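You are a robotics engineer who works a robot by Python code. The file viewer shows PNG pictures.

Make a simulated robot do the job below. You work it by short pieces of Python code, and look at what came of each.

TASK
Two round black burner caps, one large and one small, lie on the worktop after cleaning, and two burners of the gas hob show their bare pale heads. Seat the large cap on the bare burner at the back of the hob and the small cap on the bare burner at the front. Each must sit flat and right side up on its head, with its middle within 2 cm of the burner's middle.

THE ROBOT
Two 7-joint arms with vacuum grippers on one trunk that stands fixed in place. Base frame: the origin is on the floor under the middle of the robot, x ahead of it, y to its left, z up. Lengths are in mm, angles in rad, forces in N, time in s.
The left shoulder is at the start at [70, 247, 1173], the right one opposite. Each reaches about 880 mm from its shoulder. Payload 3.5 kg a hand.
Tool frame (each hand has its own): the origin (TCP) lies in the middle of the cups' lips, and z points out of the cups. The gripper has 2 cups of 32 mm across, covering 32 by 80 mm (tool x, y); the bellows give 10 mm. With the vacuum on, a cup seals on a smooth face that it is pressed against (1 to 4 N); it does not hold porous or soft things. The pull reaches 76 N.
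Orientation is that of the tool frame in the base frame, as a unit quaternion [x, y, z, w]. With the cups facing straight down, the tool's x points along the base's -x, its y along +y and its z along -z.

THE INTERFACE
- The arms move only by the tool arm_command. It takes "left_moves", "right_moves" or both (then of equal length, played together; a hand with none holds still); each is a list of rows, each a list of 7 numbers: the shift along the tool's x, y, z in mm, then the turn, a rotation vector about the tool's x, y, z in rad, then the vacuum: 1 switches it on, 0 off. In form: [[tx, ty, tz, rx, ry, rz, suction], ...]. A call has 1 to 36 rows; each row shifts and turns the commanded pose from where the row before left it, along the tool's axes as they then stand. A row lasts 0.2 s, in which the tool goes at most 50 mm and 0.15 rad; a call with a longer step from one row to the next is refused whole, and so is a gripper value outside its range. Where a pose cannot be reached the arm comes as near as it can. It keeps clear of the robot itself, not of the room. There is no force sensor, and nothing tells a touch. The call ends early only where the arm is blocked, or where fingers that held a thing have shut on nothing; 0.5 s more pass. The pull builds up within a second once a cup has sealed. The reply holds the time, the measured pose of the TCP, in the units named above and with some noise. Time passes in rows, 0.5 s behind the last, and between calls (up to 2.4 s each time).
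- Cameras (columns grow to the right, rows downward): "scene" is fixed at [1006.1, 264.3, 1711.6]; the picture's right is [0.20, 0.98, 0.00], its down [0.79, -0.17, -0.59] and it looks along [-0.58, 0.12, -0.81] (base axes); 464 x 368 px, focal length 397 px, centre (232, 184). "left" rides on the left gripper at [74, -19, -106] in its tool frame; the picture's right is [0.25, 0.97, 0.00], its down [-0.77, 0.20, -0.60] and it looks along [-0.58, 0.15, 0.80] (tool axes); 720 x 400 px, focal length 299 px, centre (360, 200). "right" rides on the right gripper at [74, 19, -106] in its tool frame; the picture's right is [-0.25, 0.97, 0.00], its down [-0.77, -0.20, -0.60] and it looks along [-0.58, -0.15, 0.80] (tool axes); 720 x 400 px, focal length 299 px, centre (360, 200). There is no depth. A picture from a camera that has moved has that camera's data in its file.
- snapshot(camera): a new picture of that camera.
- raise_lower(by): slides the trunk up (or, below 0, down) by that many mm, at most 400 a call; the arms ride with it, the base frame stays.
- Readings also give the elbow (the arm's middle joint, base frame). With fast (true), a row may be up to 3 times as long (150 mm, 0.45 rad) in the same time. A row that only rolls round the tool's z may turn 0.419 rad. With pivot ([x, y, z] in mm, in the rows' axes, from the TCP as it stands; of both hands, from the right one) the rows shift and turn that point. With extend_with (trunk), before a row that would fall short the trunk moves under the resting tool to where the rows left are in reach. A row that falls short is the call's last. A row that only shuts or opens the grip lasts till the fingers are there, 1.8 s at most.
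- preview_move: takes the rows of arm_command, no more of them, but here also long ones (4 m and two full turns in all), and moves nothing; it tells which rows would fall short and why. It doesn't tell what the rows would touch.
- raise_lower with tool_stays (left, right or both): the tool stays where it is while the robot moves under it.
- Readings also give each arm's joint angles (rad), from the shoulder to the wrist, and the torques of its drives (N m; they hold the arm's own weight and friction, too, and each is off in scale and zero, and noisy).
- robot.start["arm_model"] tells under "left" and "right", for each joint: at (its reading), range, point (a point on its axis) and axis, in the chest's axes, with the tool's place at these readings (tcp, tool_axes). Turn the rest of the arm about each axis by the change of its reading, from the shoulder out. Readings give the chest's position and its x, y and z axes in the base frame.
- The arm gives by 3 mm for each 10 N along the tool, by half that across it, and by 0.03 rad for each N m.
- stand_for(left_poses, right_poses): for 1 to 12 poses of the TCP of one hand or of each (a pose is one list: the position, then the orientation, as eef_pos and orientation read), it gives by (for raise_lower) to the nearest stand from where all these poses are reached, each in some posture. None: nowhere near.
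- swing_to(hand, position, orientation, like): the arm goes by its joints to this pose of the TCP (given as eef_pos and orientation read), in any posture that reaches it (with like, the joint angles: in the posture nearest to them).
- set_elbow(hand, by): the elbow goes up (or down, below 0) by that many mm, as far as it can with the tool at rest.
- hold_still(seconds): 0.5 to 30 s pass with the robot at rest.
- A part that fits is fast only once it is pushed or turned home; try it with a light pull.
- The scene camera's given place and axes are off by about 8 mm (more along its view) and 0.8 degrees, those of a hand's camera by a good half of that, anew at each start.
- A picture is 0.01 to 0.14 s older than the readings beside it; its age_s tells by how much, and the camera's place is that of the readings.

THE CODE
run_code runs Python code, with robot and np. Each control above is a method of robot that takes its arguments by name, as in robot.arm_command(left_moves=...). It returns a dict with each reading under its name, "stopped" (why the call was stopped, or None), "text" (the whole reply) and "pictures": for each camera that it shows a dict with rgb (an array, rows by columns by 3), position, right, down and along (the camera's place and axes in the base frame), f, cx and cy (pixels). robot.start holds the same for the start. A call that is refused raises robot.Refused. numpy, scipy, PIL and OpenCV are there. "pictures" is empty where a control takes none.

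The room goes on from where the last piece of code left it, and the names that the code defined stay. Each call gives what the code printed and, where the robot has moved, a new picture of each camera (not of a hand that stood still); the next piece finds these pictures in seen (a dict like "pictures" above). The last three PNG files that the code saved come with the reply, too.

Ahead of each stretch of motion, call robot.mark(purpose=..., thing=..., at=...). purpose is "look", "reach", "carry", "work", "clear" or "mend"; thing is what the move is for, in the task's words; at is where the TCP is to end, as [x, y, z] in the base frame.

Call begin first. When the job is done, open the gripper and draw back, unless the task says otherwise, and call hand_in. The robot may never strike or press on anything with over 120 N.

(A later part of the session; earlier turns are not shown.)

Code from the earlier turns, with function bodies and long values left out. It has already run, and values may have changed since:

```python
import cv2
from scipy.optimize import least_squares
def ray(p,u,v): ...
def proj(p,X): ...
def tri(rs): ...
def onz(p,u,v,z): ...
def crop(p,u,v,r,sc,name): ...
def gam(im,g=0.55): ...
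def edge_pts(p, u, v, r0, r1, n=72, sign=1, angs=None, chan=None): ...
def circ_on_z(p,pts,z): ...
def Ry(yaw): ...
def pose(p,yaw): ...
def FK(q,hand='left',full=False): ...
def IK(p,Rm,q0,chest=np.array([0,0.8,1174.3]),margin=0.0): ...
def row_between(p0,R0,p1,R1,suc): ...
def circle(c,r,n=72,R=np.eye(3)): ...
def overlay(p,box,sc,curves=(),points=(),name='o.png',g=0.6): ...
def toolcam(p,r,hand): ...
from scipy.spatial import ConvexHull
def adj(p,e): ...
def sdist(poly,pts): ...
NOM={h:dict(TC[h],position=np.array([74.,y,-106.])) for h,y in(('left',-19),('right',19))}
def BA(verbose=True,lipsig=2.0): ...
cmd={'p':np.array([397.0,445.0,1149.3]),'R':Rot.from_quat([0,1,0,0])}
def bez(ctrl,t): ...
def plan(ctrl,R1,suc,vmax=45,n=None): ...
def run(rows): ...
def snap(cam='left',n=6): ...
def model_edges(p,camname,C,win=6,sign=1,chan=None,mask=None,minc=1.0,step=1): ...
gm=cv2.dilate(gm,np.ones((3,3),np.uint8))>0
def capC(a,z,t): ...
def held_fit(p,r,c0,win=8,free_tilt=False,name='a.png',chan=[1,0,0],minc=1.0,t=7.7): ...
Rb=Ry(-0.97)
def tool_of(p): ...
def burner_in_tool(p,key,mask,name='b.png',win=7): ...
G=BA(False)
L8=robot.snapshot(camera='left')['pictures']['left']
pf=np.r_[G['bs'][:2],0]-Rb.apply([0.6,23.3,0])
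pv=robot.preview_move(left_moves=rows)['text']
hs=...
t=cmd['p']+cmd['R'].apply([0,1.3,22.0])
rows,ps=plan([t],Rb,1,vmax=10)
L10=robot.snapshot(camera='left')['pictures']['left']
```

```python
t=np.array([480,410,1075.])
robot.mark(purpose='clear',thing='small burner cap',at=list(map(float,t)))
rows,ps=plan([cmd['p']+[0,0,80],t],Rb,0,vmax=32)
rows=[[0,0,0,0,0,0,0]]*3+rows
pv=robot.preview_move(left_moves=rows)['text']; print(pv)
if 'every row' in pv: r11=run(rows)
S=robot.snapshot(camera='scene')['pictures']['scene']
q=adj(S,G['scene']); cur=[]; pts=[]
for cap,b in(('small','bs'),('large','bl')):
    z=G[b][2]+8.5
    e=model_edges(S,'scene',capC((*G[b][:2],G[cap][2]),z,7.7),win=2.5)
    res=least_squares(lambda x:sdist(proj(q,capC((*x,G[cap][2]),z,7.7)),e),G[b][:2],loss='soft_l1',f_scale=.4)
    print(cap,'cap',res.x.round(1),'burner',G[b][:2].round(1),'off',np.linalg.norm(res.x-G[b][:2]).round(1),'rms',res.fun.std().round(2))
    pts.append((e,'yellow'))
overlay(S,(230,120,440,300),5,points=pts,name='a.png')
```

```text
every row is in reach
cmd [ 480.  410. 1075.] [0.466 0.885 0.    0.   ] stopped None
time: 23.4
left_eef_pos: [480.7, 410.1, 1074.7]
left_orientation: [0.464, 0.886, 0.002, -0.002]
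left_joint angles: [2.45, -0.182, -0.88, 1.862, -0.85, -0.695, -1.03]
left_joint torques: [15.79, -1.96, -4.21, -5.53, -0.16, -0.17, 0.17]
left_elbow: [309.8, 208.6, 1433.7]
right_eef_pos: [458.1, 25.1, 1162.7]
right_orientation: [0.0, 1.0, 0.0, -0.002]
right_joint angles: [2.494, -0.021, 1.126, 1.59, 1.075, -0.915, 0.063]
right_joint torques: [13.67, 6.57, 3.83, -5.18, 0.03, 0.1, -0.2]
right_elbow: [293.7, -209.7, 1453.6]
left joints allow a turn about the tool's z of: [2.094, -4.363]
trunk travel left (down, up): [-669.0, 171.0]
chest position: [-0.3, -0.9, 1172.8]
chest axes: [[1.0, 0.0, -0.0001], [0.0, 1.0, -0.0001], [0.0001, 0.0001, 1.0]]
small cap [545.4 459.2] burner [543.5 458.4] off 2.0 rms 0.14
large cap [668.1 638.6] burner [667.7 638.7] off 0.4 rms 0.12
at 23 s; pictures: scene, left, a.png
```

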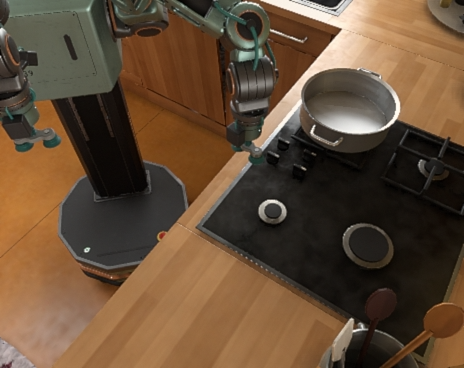

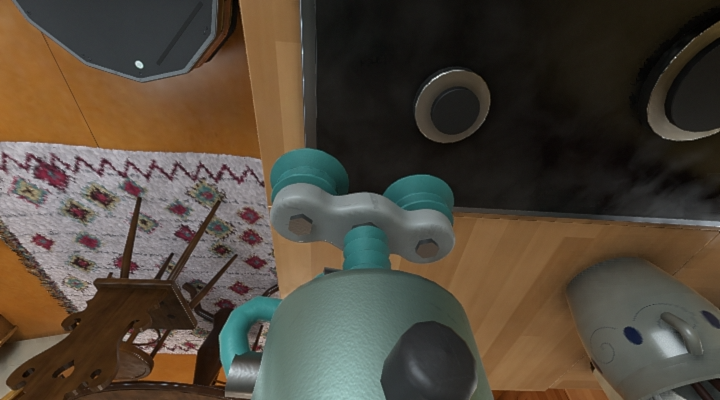

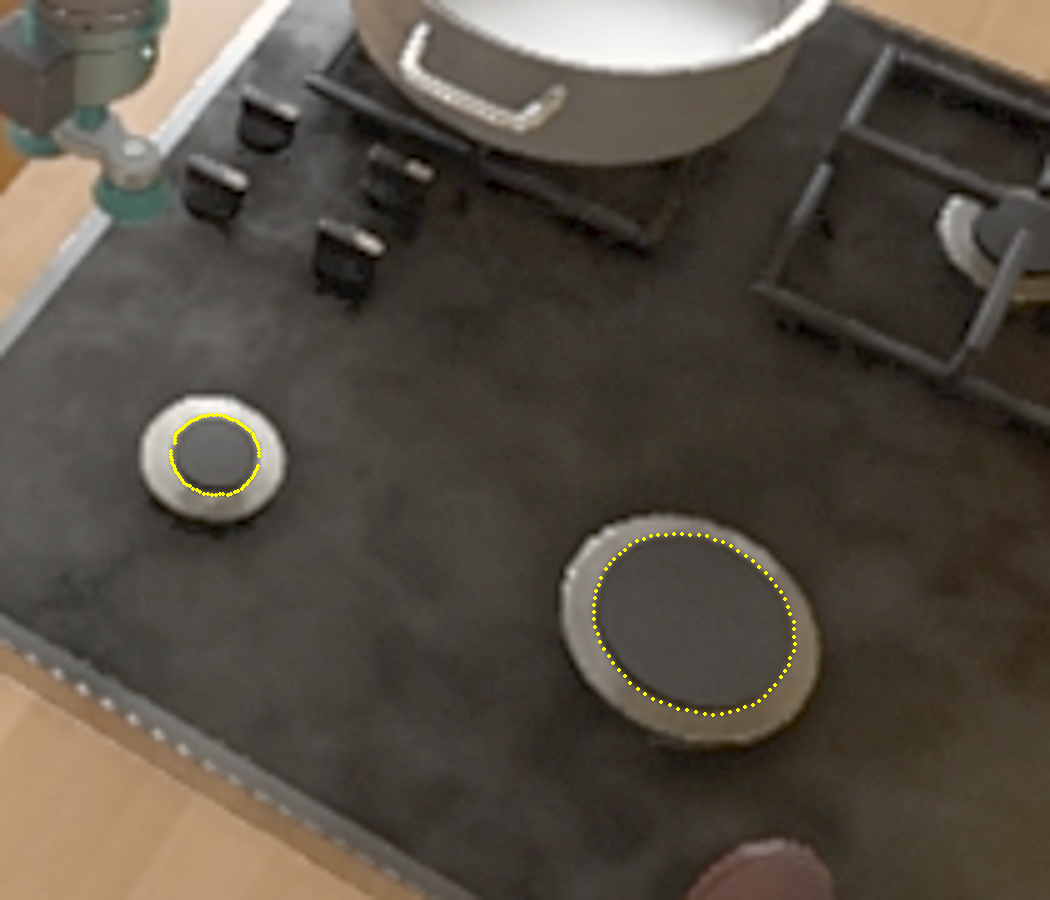

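Request:
hand_in()

```text
Handed in.
```

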